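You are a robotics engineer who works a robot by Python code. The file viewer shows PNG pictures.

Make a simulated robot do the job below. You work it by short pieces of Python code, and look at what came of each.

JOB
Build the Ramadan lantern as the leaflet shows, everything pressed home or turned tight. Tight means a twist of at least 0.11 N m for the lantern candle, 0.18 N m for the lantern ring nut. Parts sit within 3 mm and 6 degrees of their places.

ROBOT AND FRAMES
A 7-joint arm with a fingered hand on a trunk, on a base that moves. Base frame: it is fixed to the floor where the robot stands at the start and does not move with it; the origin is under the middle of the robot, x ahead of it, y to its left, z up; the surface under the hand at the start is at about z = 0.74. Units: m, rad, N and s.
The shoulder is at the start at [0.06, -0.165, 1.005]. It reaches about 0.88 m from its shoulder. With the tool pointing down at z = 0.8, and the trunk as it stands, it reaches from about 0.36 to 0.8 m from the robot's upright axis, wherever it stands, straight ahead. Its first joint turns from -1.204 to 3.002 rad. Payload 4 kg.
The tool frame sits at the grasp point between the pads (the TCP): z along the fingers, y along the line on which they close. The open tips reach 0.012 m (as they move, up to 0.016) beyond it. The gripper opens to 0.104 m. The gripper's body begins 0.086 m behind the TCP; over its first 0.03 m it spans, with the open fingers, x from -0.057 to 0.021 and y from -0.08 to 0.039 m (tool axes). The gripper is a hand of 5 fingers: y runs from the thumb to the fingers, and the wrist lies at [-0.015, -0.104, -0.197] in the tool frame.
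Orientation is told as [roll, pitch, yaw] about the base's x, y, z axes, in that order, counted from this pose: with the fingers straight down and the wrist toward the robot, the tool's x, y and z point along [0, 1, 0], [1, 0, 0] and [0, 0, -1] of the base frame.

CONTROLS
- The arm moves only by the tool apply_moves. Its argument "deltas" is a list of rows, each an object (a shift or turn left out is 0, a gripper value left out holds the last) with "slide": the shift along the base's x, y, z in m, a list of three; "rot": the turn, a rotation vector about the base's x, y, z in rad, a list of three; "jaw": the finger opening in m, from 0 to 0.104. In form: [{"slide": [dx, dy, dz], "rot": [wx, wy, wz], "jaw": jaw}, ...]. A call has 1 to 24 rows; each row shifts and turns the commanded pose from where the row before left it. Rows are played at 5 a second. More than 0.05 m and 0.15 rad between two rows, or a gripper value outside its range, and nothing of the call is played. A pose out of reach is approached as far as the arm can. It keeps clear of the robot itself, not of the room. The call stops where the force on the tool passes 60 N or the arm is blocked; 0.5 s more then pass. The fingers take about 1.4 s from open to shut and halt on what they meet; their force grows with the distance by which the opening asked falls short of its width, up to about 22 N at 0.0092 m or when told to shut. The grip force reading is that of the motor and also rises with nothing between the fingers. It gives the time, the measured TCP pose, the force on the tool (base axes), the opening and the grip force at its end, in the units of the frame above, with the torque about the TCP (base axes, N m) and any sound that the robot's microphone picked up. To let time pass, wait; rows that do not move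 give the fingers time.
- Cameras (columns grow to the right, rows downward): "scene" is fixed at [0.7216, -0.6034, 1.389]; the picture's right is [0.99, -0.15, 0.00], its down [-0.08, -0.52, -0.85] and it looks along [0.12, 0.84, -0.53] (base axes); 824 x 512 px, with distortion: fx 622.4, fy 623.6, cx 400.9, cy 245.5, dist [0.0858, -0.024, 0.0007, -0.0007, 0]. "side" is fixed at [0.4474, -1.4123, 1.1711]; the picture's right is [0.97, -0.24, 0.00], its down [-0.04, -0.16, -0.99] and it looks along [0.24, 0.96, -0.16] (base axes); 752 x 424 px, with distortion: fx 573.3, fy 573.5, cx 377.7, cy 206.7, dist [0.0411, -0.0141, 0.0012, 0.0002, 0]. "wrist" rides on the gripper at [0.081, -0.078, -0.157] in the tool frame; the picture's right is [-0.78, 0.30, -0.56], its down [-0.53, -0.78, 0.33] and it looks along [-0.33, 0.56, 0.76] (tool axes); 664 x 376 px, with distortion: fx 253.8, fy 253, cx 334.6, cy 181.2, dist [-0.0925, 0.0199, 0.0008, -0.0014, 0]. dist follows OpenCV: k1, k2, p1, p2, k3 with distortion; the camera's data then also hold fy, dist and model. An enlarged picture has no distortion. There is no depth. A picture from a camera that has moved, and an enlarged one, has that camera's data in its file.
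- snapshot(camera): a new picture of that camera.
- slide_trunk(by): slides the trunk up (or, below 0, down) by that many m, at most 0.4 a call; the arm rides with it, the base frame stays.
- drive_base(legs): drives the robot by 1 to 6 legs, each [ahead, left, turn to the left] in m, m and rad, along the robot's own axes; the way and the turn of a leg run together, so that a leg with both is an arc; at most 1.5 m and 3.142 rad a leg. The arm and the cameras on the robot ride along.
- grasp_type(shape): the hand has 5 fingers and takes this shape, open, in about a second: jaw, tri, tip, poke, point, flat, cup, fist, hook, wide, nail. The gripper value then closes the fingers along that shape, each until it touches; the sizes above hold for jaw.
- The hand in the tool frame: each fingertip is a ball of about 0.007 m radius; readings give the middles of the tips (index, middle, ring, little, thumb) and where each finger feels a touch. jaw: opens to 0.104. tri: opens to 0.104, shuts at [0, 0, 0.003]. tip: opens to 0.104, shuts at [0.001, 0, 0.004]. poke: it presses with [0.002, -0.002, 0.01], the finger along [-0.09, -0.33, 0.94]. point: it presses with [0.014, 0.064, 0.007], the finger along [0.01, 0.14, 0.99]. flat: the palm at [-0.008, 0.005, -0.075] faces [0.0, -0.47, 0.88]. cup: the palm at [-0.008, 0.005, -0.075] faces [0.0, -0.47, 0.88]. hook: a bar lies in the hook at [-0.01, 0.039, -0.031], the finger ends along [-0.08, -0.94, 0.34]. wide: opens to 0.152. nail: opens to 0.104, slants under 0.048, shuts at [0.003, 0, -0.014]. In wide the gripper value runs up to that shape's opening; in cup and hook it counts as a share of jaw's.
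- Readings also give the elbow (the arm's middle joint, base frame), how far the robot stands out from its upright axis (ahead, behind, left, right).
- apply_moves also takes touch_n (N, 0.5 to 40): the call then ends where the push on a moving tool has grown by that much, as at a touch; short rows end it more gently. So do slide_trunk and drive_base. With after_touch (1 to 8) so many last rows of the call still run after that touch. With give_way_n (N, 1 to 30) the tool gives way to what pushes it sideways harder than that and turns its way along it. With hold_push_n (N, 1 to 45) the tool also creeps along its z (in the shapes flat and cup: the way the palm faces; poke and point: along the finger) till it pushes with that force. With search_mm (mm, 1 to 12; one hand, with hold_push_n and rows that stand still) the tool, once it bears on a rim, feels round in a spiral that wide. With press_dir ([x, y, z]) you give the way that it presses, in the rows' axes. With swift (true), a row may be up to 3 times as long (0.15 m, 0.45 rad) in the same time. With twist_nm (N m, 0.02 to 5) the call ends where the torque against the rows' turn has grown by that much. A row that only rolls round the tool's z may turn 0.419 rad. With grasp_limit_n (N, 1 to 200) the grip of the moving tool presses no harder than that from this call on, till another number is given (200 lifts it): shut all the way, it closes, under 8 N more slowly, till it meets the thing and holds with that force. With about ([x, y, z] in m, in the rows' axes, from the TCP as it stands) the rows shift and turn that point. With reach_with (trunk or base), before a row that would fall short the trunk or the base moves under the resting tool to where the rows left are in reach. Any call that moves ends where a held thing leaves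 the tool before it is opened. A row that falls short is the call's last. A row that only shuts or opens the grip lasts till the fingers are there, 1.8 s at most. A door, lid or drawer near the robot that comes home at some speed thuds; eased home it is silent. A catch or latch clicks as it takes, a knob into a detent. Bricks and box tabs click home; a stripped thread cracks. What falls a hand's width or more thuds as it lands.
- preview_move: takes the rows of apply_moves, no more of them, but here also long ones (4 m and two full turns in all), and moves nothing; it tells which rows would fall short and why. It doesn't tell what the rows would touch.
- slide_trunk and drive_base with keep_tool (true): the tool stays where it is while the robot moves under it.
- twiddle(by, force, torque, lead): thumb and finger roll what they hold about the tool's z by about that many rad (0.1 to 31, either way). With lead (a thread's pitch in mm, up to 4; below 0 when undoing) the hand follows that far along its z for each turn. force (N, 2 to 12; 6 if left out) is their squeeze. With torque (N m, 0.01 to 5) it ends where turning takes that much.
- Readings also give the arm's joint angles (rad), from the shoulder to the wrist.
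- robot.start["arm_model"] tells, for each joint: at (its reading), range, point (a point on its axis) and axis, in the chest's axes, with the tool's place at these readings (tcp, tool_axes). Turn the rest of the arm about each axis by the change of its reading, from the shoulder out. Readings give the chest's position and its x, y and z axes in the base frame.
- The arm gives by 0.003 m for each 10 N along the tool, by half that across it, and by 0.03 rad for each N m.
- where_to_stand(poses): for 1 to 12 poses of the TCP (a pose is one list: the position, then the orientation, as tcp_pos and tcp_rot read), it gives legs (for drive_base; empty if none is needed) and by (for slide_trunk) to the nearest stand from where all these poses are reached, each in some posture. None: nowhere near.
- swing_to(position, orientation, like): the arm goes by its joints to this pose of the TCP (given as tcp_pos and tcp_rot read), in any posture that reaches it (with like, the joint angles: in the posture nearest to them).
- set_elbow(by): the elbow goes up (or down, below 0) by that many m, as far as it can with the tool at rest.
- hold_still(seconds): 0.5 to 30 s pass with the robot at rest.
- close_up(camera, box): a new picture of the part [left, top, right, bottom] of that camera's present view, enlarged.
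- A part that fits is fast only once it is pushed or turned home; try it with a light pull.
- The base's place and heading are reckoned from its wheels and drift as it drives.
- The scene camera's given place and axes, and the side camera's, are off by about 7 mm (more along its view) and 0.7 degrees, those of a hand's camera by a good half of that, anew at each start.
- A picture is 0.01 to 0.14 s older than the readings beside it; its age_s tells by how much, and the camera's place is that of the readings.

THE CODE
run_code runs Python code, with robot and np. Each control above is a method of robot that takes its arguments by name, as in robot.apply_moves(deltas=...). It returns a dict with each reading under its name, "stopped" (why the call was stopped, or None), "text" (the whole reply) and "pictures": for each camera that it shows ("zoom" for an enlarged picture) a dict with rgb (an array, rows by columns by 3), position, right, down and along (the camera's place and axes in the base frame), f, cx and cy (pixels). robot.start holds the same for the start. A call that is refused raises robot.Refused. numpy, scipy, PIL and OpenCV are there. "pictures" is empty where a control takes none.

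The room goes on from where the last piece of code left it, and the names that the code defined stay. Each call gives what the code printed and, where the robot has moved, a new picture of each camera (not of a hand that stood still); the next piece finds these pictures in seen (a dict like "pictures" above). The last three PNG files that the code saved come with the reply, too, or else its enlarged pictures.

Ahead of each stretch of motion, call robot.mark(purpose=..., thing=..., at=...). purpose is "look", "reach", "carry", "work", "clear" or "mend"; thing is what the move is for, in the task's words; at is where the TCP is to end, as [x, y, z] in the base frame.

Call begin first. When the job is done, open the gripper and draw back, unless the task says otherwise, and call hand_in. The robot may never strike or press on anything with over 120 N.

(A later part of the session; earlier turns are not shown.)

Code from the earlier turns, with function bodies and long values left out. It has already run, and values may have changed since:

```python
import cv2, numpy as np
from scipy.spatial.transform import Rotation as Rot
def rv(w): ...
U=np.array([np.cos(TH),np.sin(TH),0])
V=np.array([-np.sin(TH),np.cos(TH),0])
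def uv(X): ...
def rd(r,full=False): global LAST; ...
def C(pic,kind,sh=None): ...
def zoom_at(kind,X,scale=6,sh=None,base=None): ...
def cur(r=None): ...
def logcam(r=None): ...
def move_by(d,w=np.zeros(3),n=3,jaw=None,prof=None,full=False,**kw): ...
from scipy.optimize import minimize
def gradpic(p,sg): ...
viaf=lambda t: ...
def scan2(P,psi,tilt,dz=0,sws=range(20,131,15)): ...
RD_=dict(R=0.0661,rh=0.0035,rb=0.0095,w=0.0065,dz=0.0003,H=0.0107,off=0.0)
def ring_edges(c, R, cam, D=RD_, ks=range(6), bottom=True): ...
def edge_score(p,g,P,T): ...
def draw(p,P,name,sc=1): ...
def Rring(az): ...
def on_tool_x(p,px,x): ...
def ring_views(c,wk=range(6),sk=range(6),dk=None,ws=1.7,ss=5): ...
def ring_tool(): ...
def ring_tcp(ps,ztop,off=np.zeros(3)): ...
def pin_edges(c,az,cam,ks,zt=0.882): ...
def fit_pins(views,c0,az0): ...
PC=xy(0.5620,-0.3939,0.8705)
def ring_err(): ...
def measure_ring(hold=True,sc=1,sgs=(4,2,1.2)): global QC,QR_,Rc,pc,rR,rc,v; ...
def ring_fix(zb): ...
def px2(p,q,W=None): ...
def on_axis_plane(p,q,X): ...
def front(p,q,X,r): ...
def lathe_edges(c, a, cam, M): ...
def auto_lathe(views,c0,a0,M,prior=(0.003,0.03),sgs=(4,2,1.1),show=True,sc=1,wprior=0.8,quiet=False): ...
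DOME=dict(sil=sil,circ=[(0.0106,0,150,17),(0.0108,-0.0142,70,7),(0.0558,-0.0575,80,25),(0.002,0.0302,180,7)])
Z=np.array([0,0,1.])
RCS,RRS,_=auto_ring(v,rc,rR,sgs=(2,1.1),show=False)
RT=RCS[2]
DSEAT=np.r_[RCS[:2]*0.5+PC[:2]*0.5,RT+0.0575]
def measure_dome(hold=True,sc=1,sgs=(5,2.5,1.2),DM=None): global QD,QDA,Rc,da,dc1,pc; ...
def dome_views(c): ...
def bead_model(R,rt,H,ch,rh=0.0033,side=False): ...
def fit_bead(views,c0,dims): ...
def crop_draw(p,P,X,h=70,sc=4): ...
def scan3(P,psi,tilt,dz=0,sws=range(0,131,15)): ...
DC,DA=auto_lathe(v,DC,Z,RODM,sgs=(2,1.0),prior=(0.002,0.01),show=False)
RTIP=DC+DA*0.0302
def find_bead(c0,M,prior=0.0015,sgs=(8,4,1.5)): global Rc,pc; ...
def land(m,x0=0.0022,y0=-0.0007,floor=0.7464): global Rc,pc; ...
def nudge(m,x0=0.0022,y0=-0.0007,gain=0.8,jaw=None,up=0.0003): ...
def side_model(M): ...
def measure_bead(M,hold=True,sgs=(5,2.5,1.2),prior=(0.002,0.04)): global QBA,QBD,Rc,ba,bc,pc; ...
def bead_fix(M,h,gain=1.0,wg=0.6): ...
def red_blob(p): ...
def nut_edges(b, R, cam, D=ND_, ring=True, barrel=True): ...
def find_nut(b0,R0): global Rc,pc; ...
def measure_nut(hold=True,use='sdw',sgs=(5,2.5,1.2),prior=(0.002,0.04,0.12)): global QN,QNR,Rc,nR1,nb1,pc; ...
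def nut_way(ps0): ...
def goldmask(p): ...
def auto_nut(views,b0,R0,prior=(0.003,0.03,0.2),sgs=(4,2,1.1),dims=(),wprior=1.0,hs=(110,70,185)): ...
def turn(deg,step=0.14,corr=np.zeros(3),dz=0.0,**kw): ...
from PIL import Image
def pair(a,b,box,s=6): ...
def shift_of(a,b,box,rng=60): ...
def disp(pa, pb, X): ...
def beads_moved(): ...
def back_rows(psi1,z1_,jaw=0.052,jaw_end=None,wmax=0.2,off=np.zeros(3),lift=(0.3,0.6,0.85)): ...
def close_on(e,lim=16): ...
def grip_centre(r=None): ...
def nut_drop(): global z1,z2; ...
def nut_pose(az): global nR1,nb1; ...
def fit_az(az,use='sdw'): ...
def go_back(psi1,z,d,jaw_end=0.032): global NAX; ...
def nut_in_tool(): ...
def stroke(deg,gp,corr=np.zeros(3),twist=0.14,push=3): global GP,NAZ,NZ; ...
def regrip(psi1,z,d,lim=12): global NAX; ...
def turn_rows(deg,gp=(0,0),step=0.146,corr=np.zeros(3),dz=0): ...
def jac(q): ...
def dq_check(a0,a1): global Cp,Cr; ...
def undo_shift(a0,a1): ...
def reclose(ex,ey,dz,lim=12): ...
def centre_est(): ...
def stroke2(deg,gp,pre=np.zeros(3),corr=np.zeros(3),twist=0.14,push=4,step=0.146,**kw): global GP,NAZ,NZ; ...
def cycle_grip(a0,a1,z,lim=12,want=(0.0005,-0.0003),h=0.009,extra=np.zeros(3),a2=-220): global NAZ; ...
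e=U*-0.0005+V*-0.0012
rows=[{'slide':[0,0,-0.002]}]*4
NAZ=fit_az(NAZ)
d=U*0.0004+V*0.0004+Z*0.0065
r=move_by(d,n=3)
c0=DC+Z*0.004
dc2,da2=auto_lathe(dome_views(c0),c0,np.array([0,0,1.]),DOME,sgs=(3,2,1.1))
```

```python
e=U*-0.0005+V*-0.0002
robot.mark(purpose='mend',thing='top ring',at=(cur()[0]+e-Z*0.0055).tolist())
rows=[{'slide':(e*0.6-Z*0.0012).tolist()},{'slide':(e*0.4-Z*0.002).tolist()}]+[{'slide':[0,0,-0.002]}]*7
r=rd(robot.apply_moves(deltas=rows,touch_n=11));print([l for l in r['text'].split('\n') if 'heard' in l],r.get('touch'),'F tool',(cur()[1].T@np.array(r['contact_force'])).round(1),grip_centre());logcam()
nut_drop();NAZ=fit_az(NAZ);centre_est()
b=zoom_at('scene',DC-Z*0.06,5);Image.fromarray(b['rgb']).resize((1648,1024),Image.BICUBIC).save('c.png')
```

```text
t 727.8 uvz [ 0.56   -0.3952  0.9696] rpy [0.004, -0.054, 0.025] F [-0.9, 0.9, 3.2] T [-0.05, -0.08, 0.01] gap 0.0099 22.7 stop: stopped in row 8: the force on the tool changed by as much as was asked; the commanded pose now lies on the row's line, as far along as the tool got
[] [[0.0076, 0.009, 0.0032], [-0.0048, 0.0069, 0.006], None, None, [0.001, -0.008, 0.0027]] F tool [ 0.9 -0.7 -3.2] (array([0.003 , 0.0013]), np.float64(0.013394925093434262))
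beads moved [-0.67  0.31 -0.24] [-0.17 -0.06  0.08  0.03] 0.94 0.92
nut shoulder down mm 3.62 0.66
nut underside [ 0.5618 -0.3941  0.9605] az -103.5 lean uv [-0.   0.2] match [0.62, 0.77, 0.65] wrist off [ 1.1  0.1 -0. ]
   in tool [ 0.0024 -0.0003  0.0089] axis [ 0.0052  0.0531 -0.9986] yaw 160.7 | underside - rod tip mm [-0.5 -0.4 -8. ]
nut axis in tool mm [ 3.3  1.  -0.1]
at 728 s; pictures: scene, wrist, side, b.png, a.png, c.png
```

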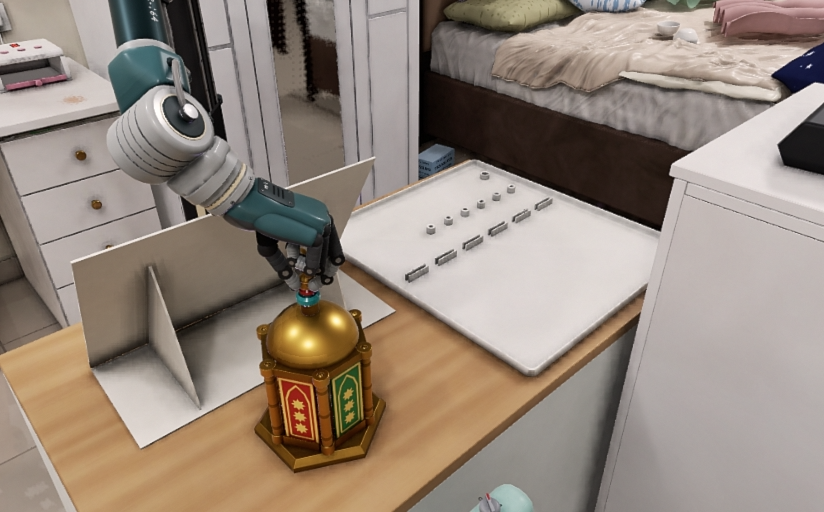

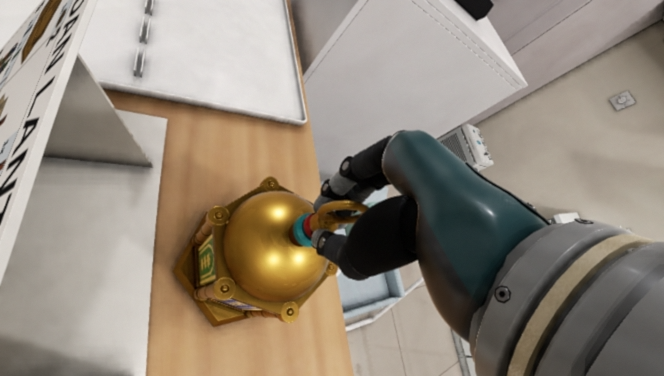

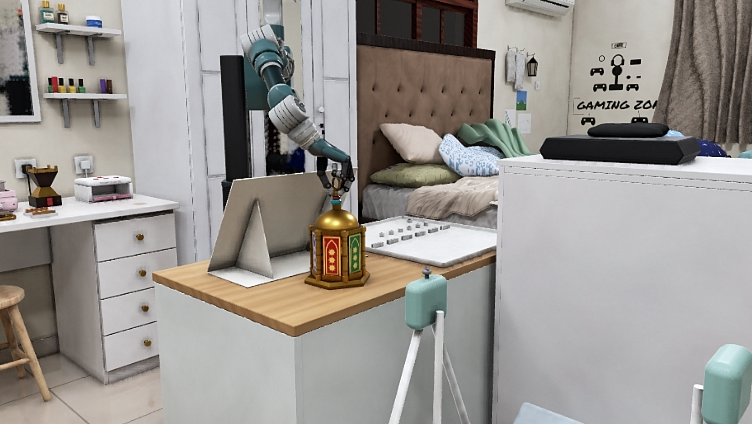

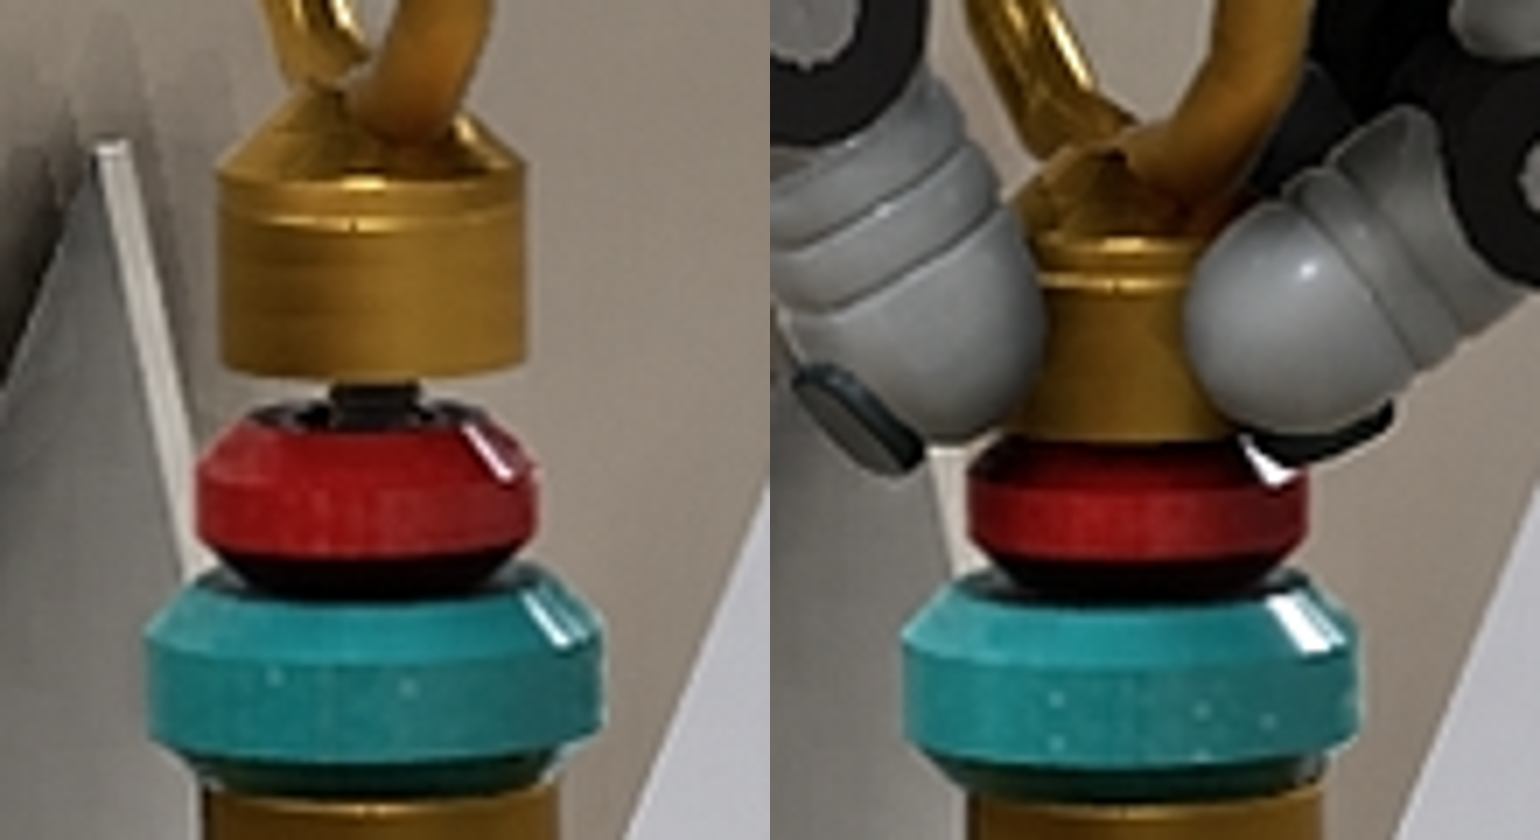

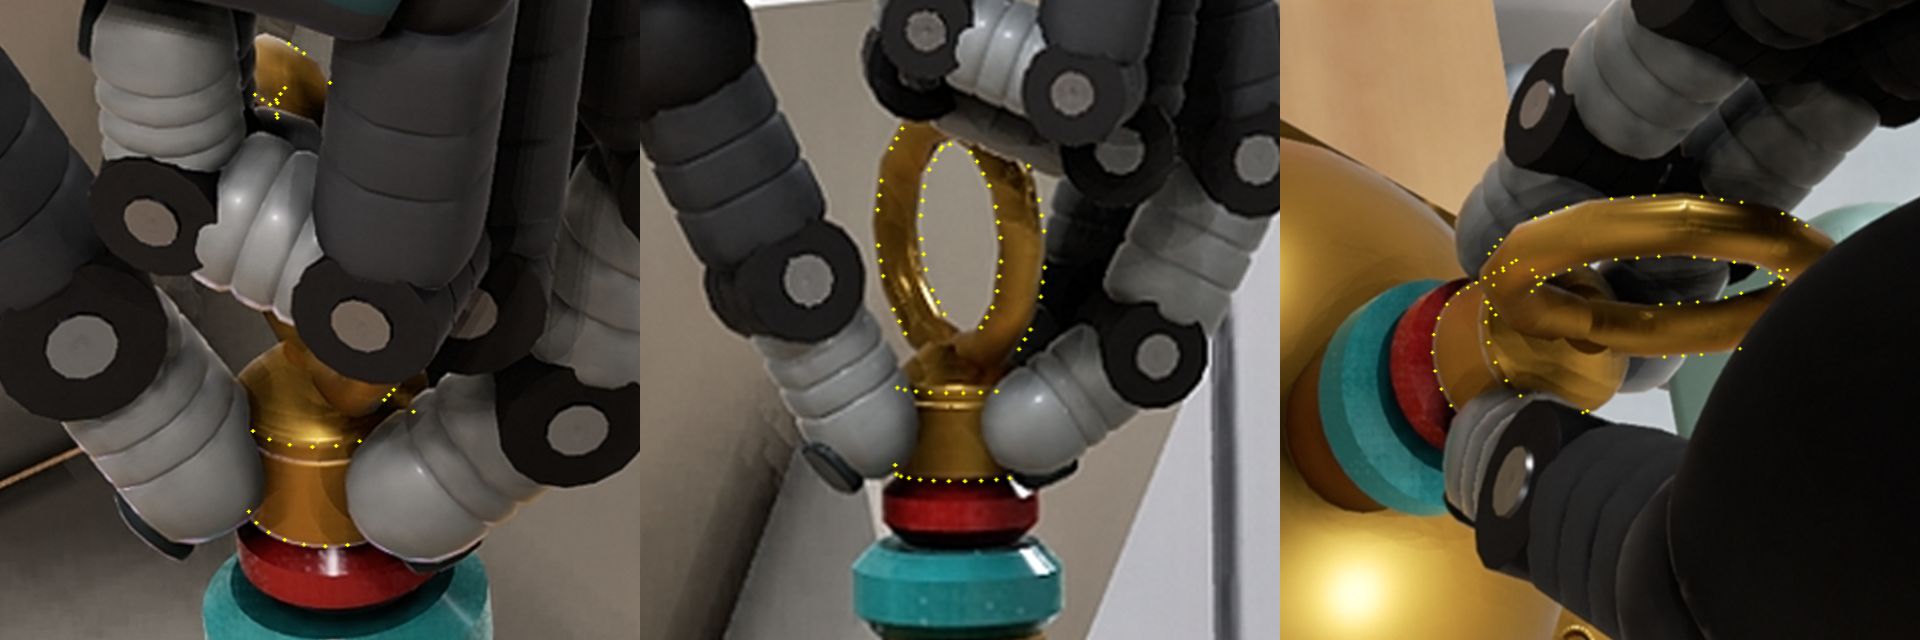

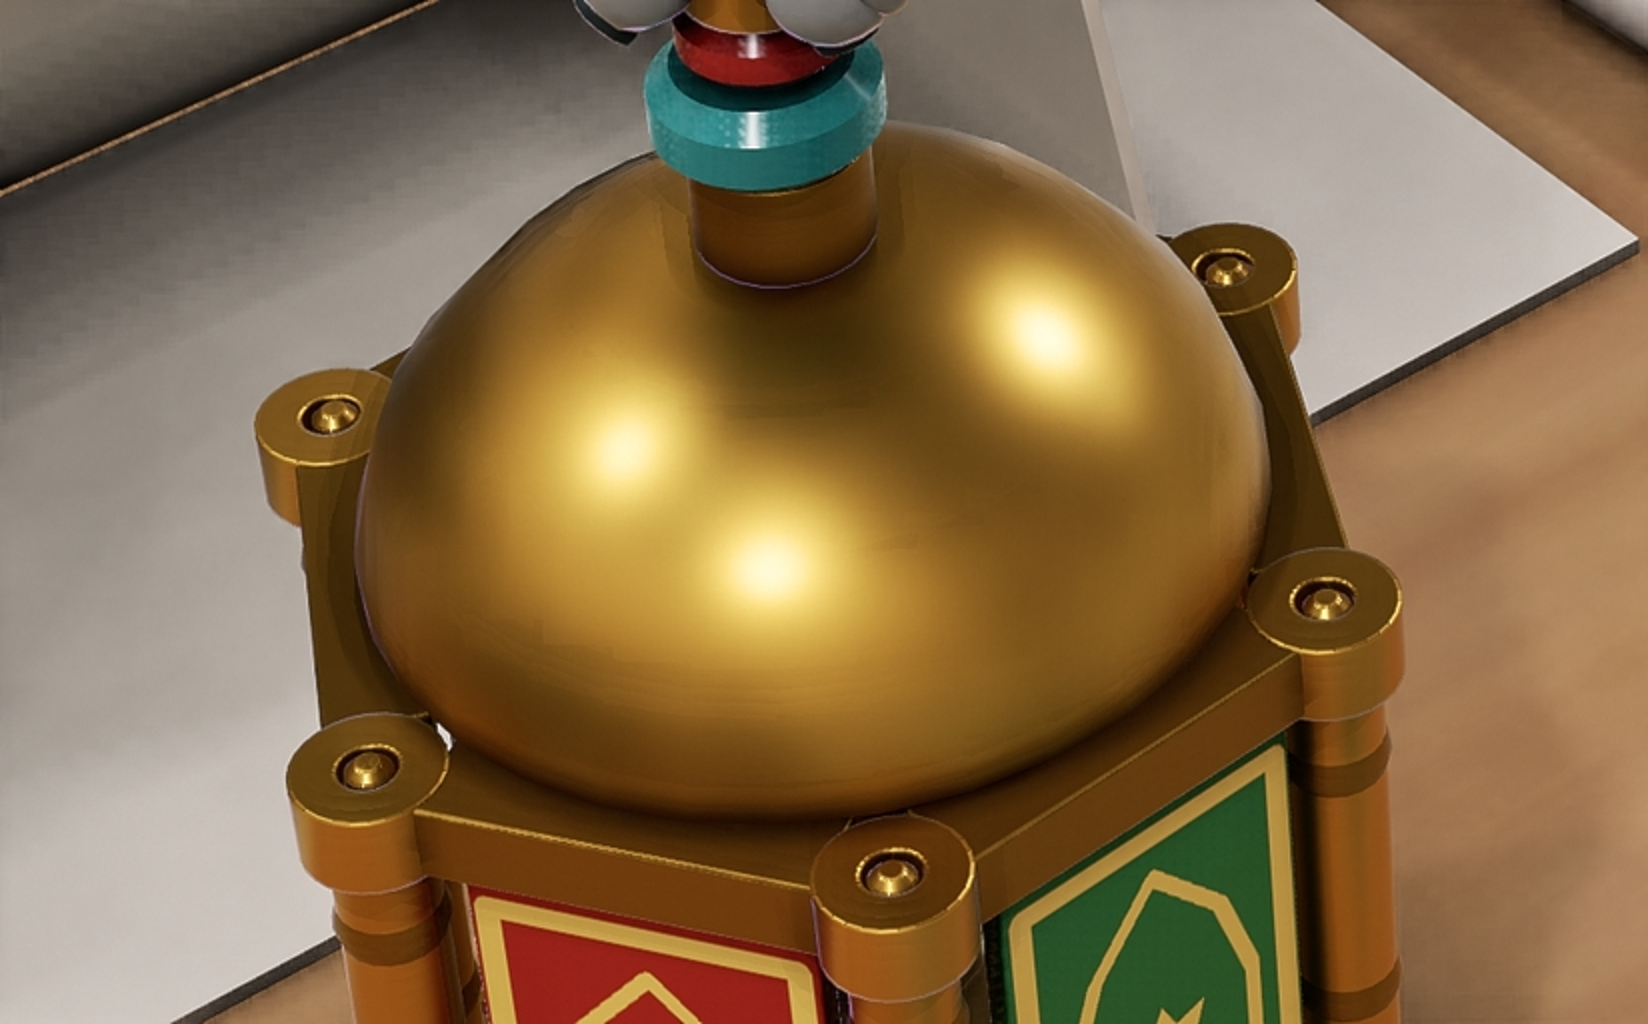

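```python
def ring_pts2(c,R,cam):
    P,T=ring_edges(c,R,cam)
    # drop what the dome hides
    loc=(P-c)@R;d=(cam-P);d/=np.linalg.norm(d,axis=1)[:,None];dl=d@R;ok=np.ones(len(P),bool)
    for t in np.linspace(0.0,0.14,57):
        q=loc+dl*t;ok&=~(((q[:,0]**2+q[:,1]**2)/0.0575**2+(q[:,2]/0.046)**2<1)&(q[:,2]>-0.002))
    rr=np.linalg.norm(loc[:,:2],axis=1);hole=np.abs(np.linalg.norm(loc[:,None,:2]-RD_['R']*np.stack([np.cos(np.arange(6)*np.pi/3),np.sin(np.arange(6)*np.pi/3)],1),axis=2).min(1)-RD_['rh'])<1e-4
    return P,T,ok&(rr>0.056)&~hole
def fit_ring2(c0,R0,sgs=(3,1.8,1.1)):
    vs=[C(zoom_at('scene',RCS+Z*0.004,4.5),'scene'),C(zoom_at('side',RCS,6),'side'),C(zoom_at('wrist',RCS,2.0),'wrist')];x=np.zeros(9)
    OK=[ring_pts2(c0,R0,p['position'])[2] for p in vs];PT0=[ring_edges(c0,R0,p['position']) for p in vs]
    def pts(x,i):
        W=rv(x[3:6]*0.015);P,T=PT0[i];return (c0+x[:3]*1e-3+(P[OK[i]]-c0)@W.T+(x[6:9]*1e-3 if i==2 else 0)),T[OK[i]]@W.T
    for sg in sgs:
        G=[gradpic(p,sg) for p in vs]
        f=lambda x:-sum(edge_score(vs[i],G[i],*pts(x,i)).sum() for i in range(3))+0.5*(x[:6]@x[:6])/9+0.5*(x[6:]@x[6:])/1.0
        x=minimize(f,x,method='L-BFGS-B',options=dict(eps=0.03,maxiter=50)).x
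    c=c0+x[:3]*1e-3;R=rv(x[3:6]*0.015)@R0
    print('ring',uv(c),'az %.2f'%np.degrees(np.arctan2(R[:,0]@V,R[:,0]@U)),'lean',np.degrees(uv(R[:,2])[:2]).round(2),'match',[round(float(edge_score(vs[i],G[i],*pts(x,i)).mean()),2) for i in range(3)],'wrist off',uv(x[6:9]).round(1))
    for i,n in enumerate('abc'): draw(vs[i],pts(x,i)[0],n+'.png',2)
    return c,R
RREF=fit_ring2(RCS,RRS)
d=U*0.0003+V*-0.0002+Z*0.0165
robot.mark(purpose='mend',thing='top ring',at=(cur()[0]+d).tolist())
r=move_by(d,n=7,touch_n=5.8);print([l for l in r['text'].split('\n') if 'heard' in l]);logcam()
z1=zoom_at('side',RTIP+Z*0.005,6);z2=zoom_at('scene',RTIP+Z*0.005,6);beads_moved()
```

```text
ring [ 0.5618 -0.3935  0.8815] az -119.52 lean [0.09 0.41] match [0.72, 0.7, 0.64] wrist off [ 0.7 -0.5 -0.2]
t 730.3 uvz [ 0.5626 -0.3943  0.9829] rpy [0.005, -0.053, 0.023] F [0.1, -0.3, -3.0] T [0.0, -0.03, -0.01] gap 0.0099 21.9 stop: None
[]
beads moved [ 1.91  0.11 12.55] [ 0.07  0.03 -0.03 -0.01] 0.88 0.89
at 731 s; pictures: scene, wrist, side, a.png, b.png, c.png
```

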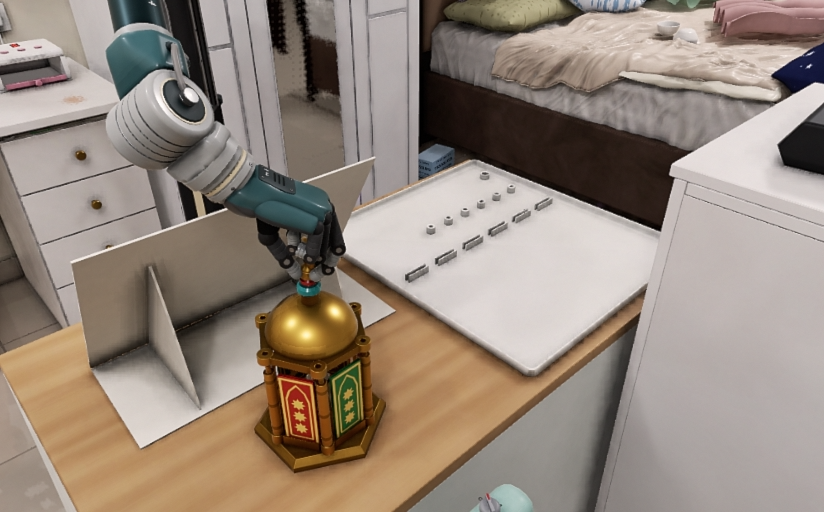

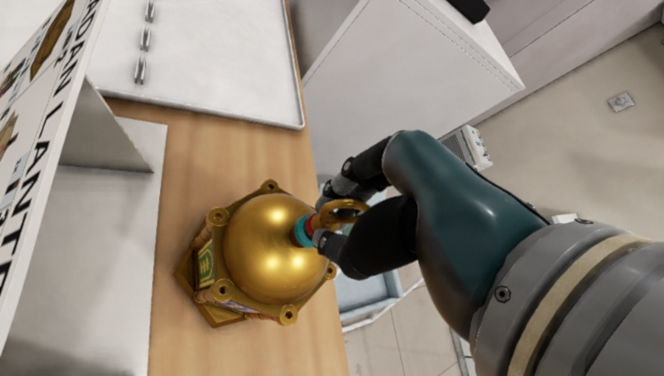

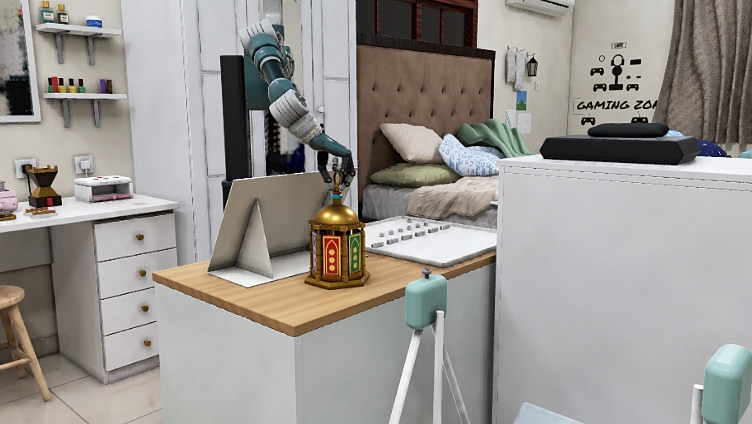

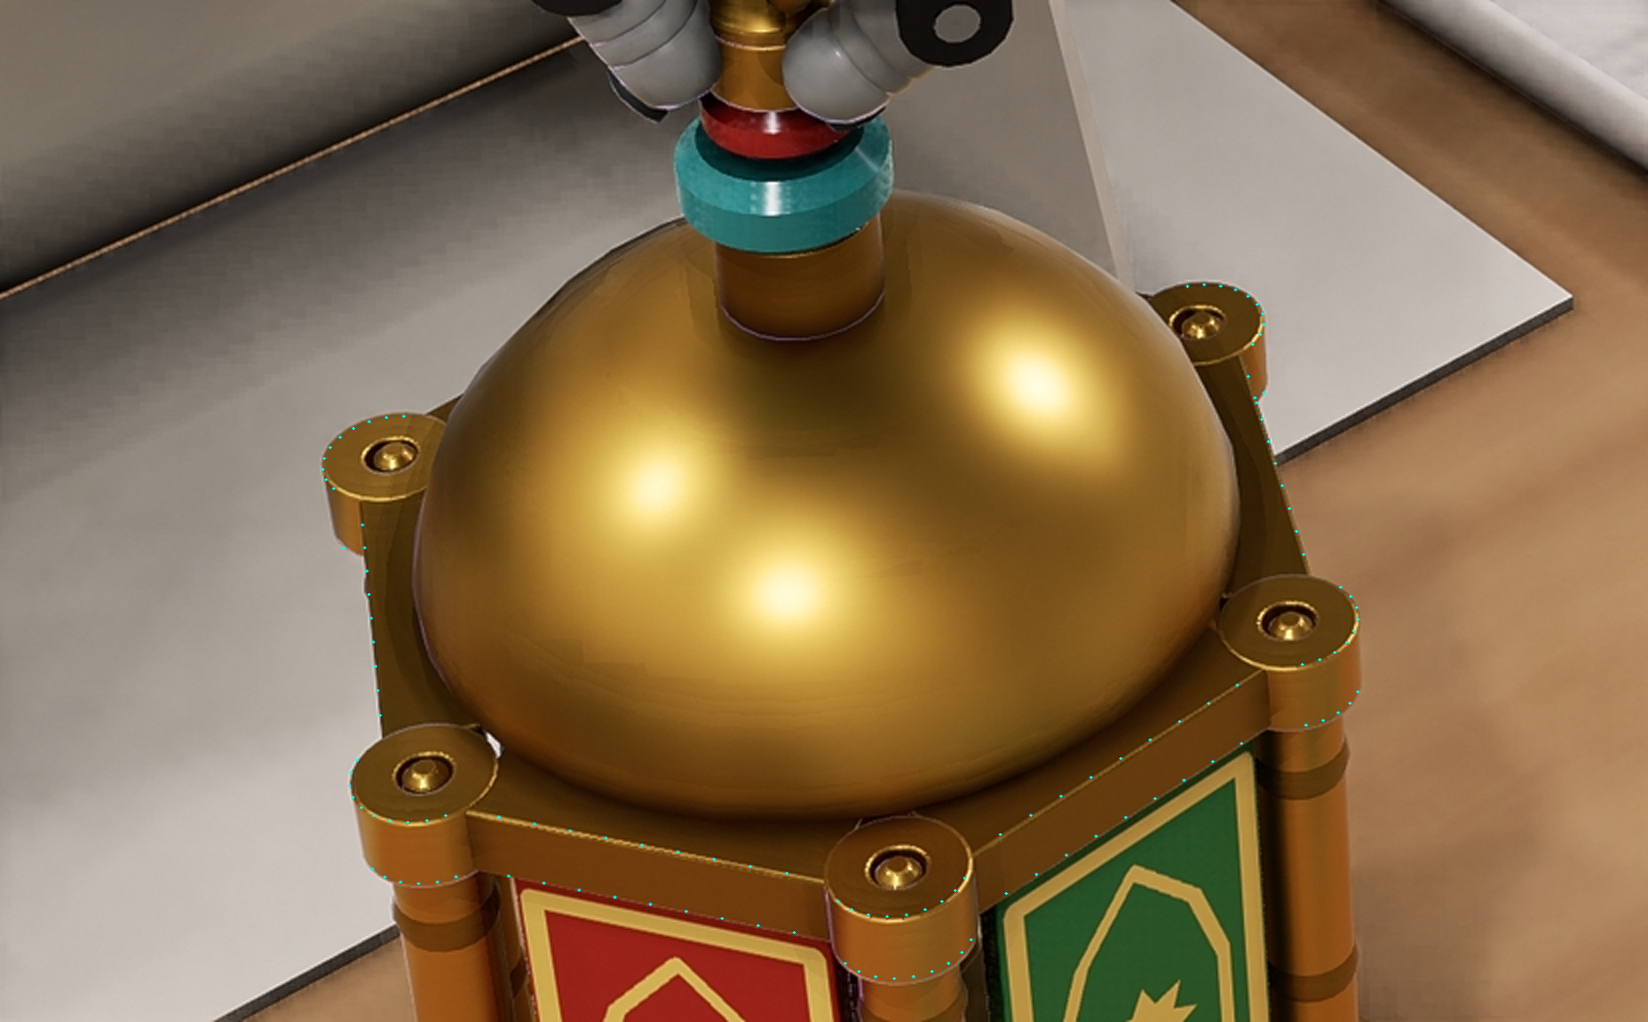

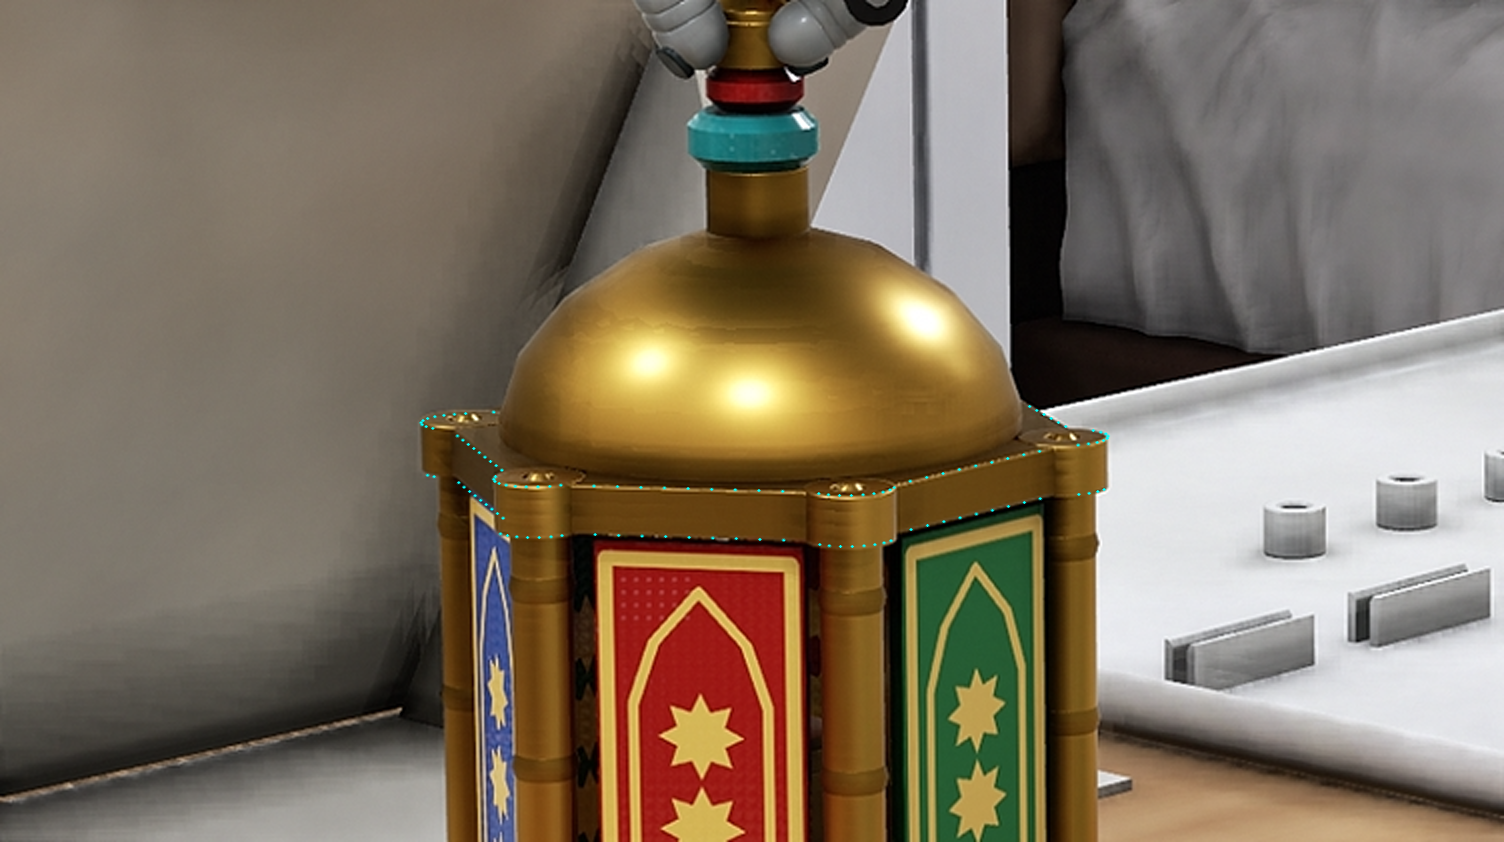

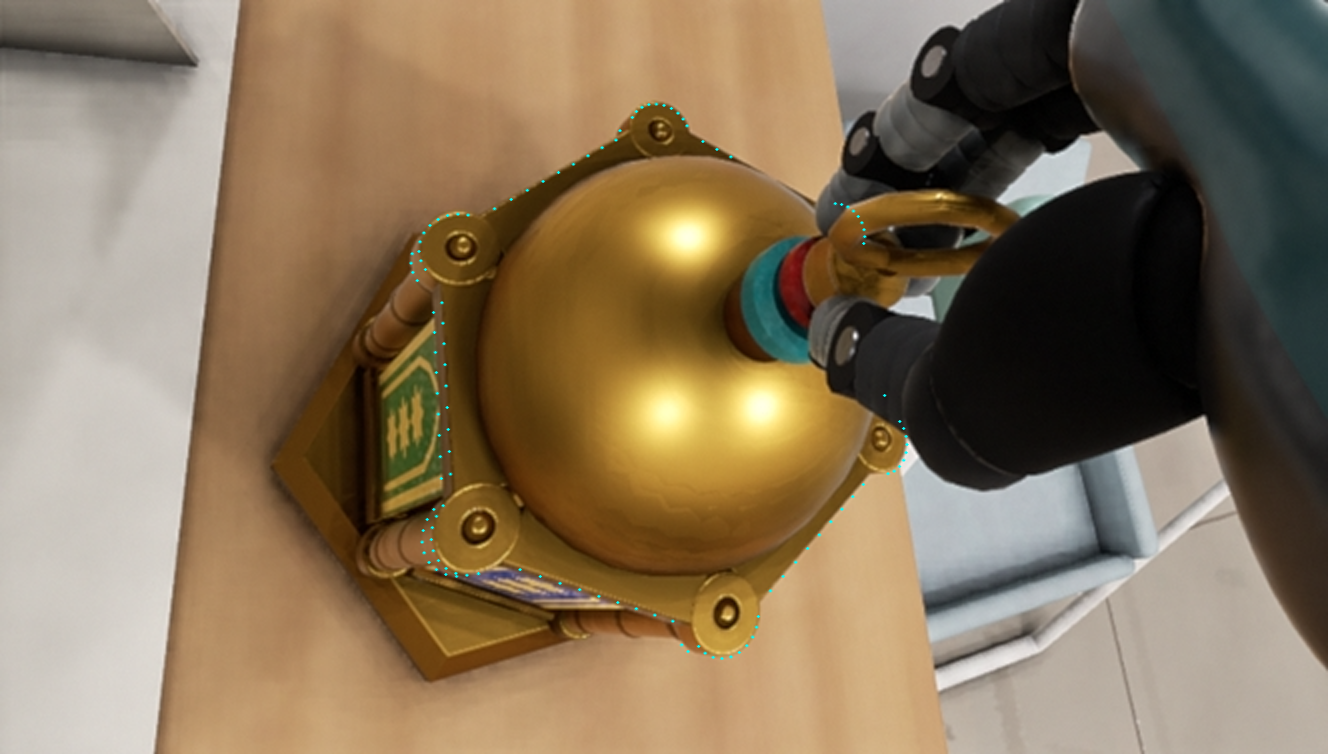

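```python
def ring_vs_ref(c,R):
    o={}
    for k in range(6):
        h=np.array([RD_['R']*np.cos(k*np.pi/3),RD_['R']*np.sin(k*np.pi/3),-RD_['H']]);a=RREF[0]+RREF[1]@h;b=c+R@h
        o[int(round(np.degrees(np.arctan2((a-PC)@V,(a-PC)@U))/60))*60%360]=(uv(b-a)*1e3).round(1).tolist()
    print({k:o[k] for k in sorted(o)})
rc,rR=fit_ring2(RREF[0]+Z*0.0127,RREF[1],sgs=(5,3,1.8,1.1));ring_vs_ref(rc,rR)
a=zoom_at('side',RCS,6);Image.fromarray(a['rgb']).crop((190,130,570,310)).resize((1900,900),Image.BICUBIC).save('b.png')
```

```text
ring [ 0.5626 -0.3919  0.8943] az -120.73 lean [ 1.52 -1.27] match [0.73, 0.72, 0.64] wrist off [ 1.3  0.  -0.1]
{0: [0.5, 0.6, 11.2], 60: [1.7, 1.3, 13.7], 120: [1.7, 2.7, 15.3], 180: [0.5, 3.4, 14.5], 240: [-0.7, 2.7, 12.0], 300: [-0.7, 1.3, 10.4]}
at 731 s; pictures: a.png, c.png, b.png
```

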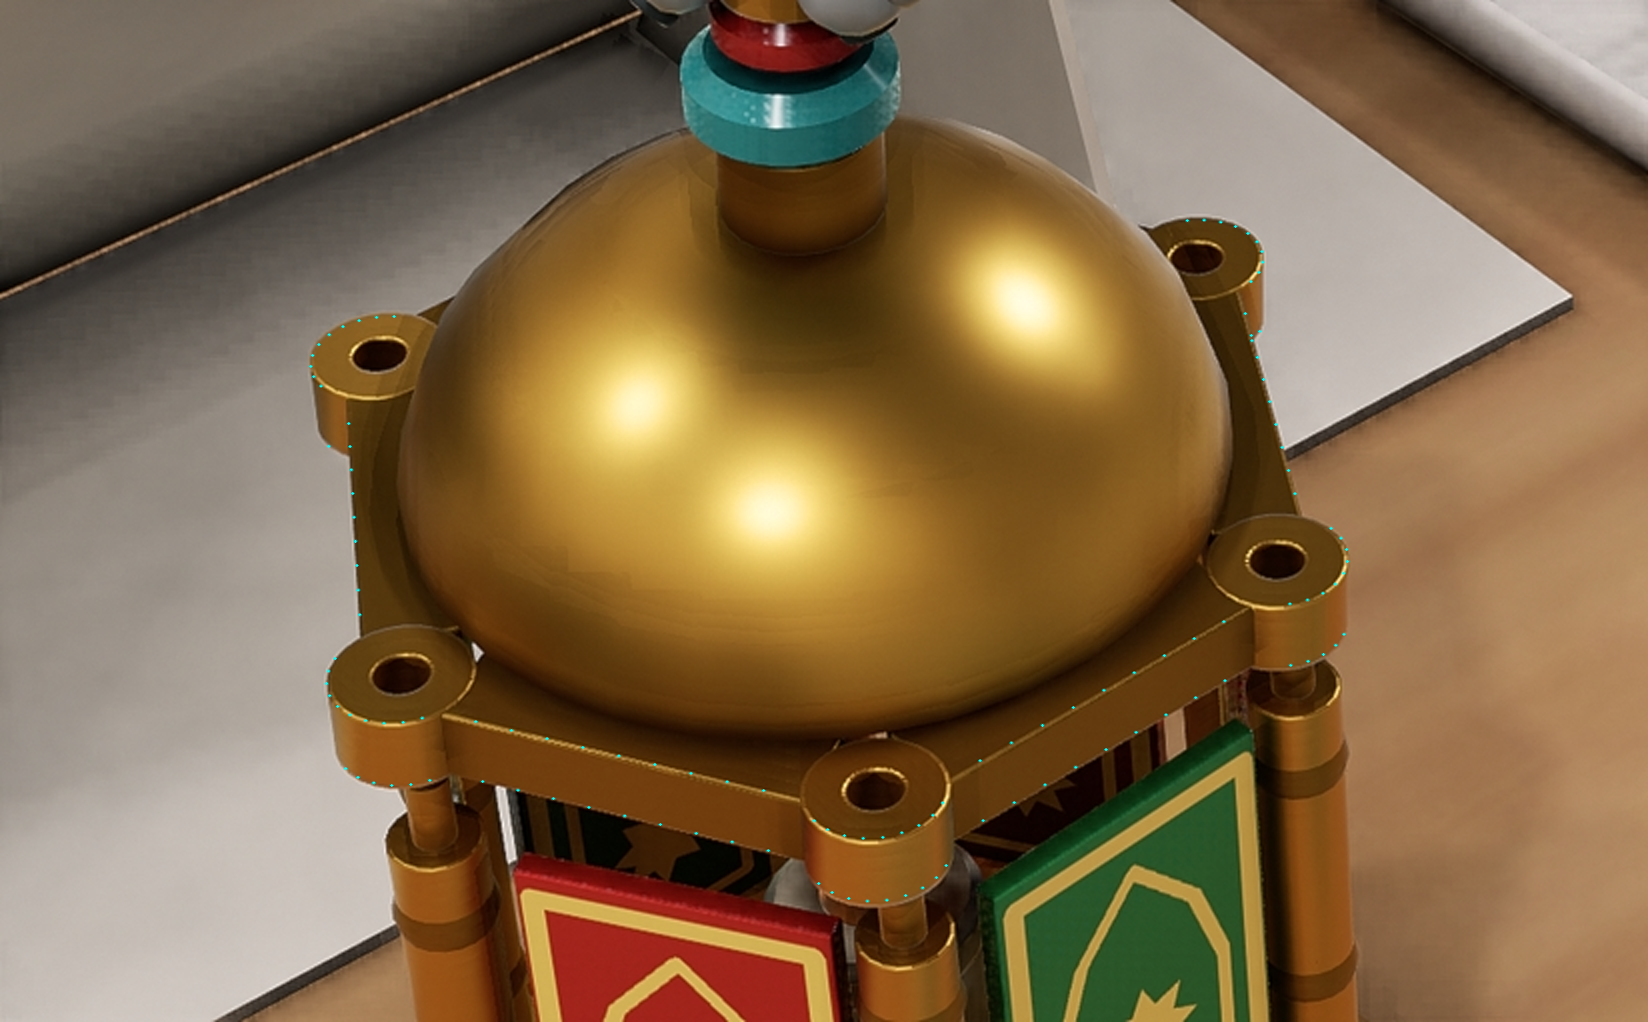

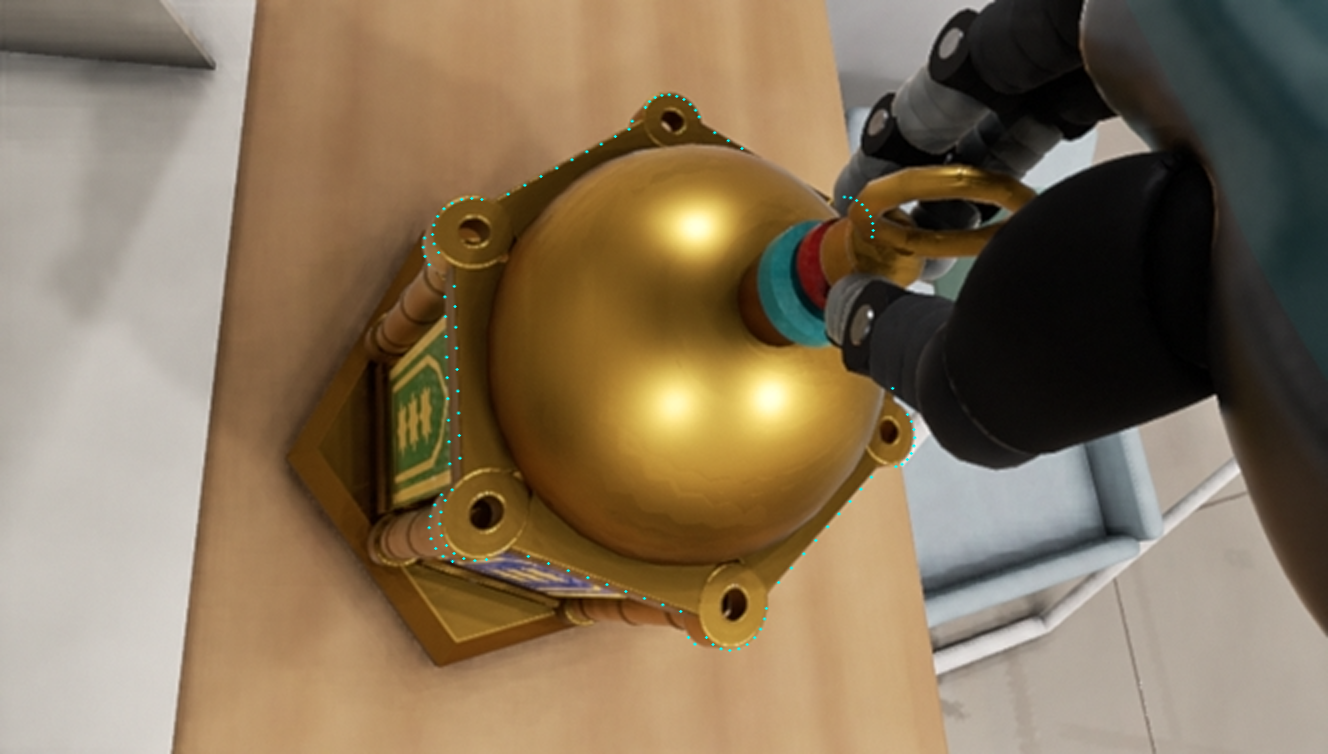

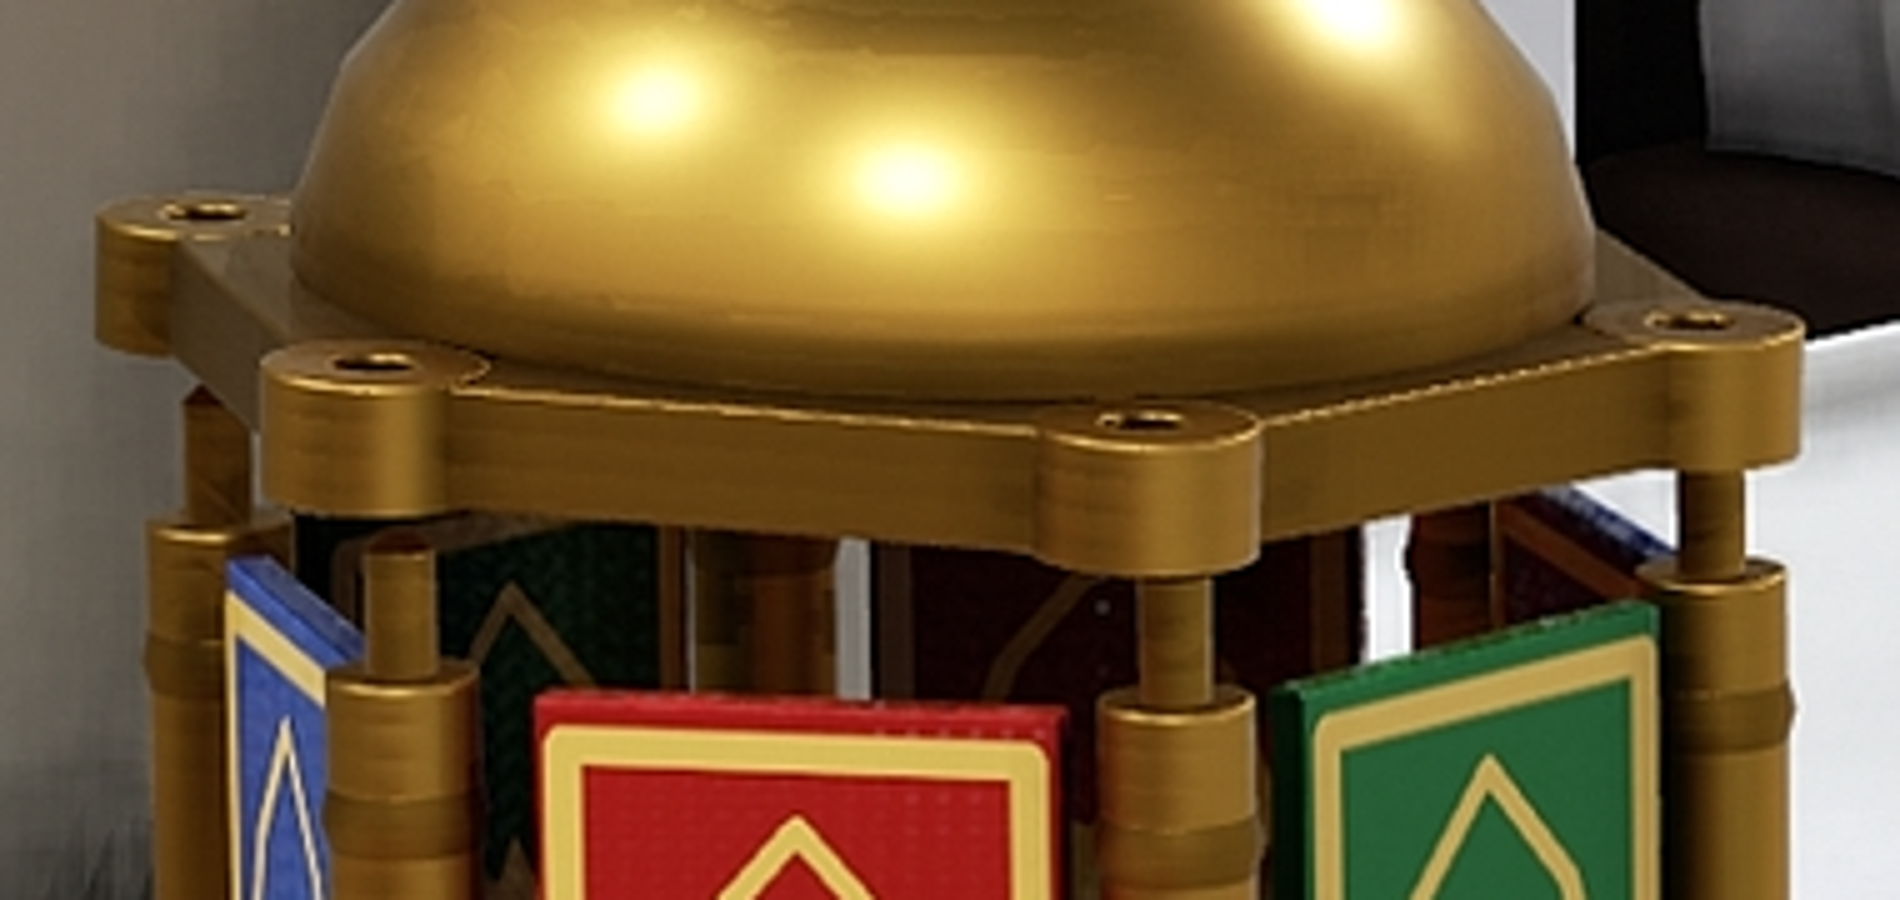

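```python
CN=RREF[0]+U*0.0002+V*-0.0002
def ring_to(dz):
    p,R=cur();wv=Rot.from_matrix(RREF[1]@rR.T).as_rotvec();return CN+Z*dz+rv(wv)@(p-rc)-p,wv
d,wv=ring_to(0.016);print(uv(d)*1e3,np.degrees(uv(wv)))
robot.mark(purpose='mend',thing='top ring',at=(cur()[0]+d).tolist())
dxy=d*[1,1,0]
rows=[{'slide':(dxy*a+Z*d[2]*b).tolist(),'rot':(wv*a).tolist()} for a,b in((0.25,0.45),(0.45,0.4),(0.3,0.15))]
r=rd(robot.apply_moves(deltas=rows,touch_n=3));print([l for l in r['text'].split('\n') if 'heard' in l]);logcam()
rc,rR=fit_ring2(CN+Z*0.016,RREF[1],sgs=(5,3,1.8,1.1));ring_vs_ref(rc,rR)
a=zoom_at('side',RCS,6);Image.fromarray(a['rgb']).crop((190,130,570,310)).resize((1900,900),Image.BICUBIC).save('b.png')
```

```text
[-2.7637  0.6766  3.163 ] [-1.6588 -1.4374  1.2177]
t 731.4 uvz [ 0.5598 -0.3937  0.9877] rpy [0.001, -0.083, 0.041] F [0.4, 0.1, -2.1] T [0.02, -0.03, 0.01] gap 0.0098 22.3 stop: None
[]
ring [ 0.5602 -0.3919  0.8987] az -119.40 lean [ 0.2 -1. ] match [0.73, 0.72, 0.65] wrist off [ 2.4 -0.2  0.2]
{0: [-1.6, 2.0, 17.1], 60: [-1.8, 1.9, 18.6], 120: [-1.8, 1.8, 18.7], 180: [-1.6, 1.7, 17.3], 240: [-1.5, 1.8, 15.9], 300: [-1.5, 1.9, 15.7]}
at 731 s; pictures: scene, wrist, side, a.png, c.png, b.png
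```

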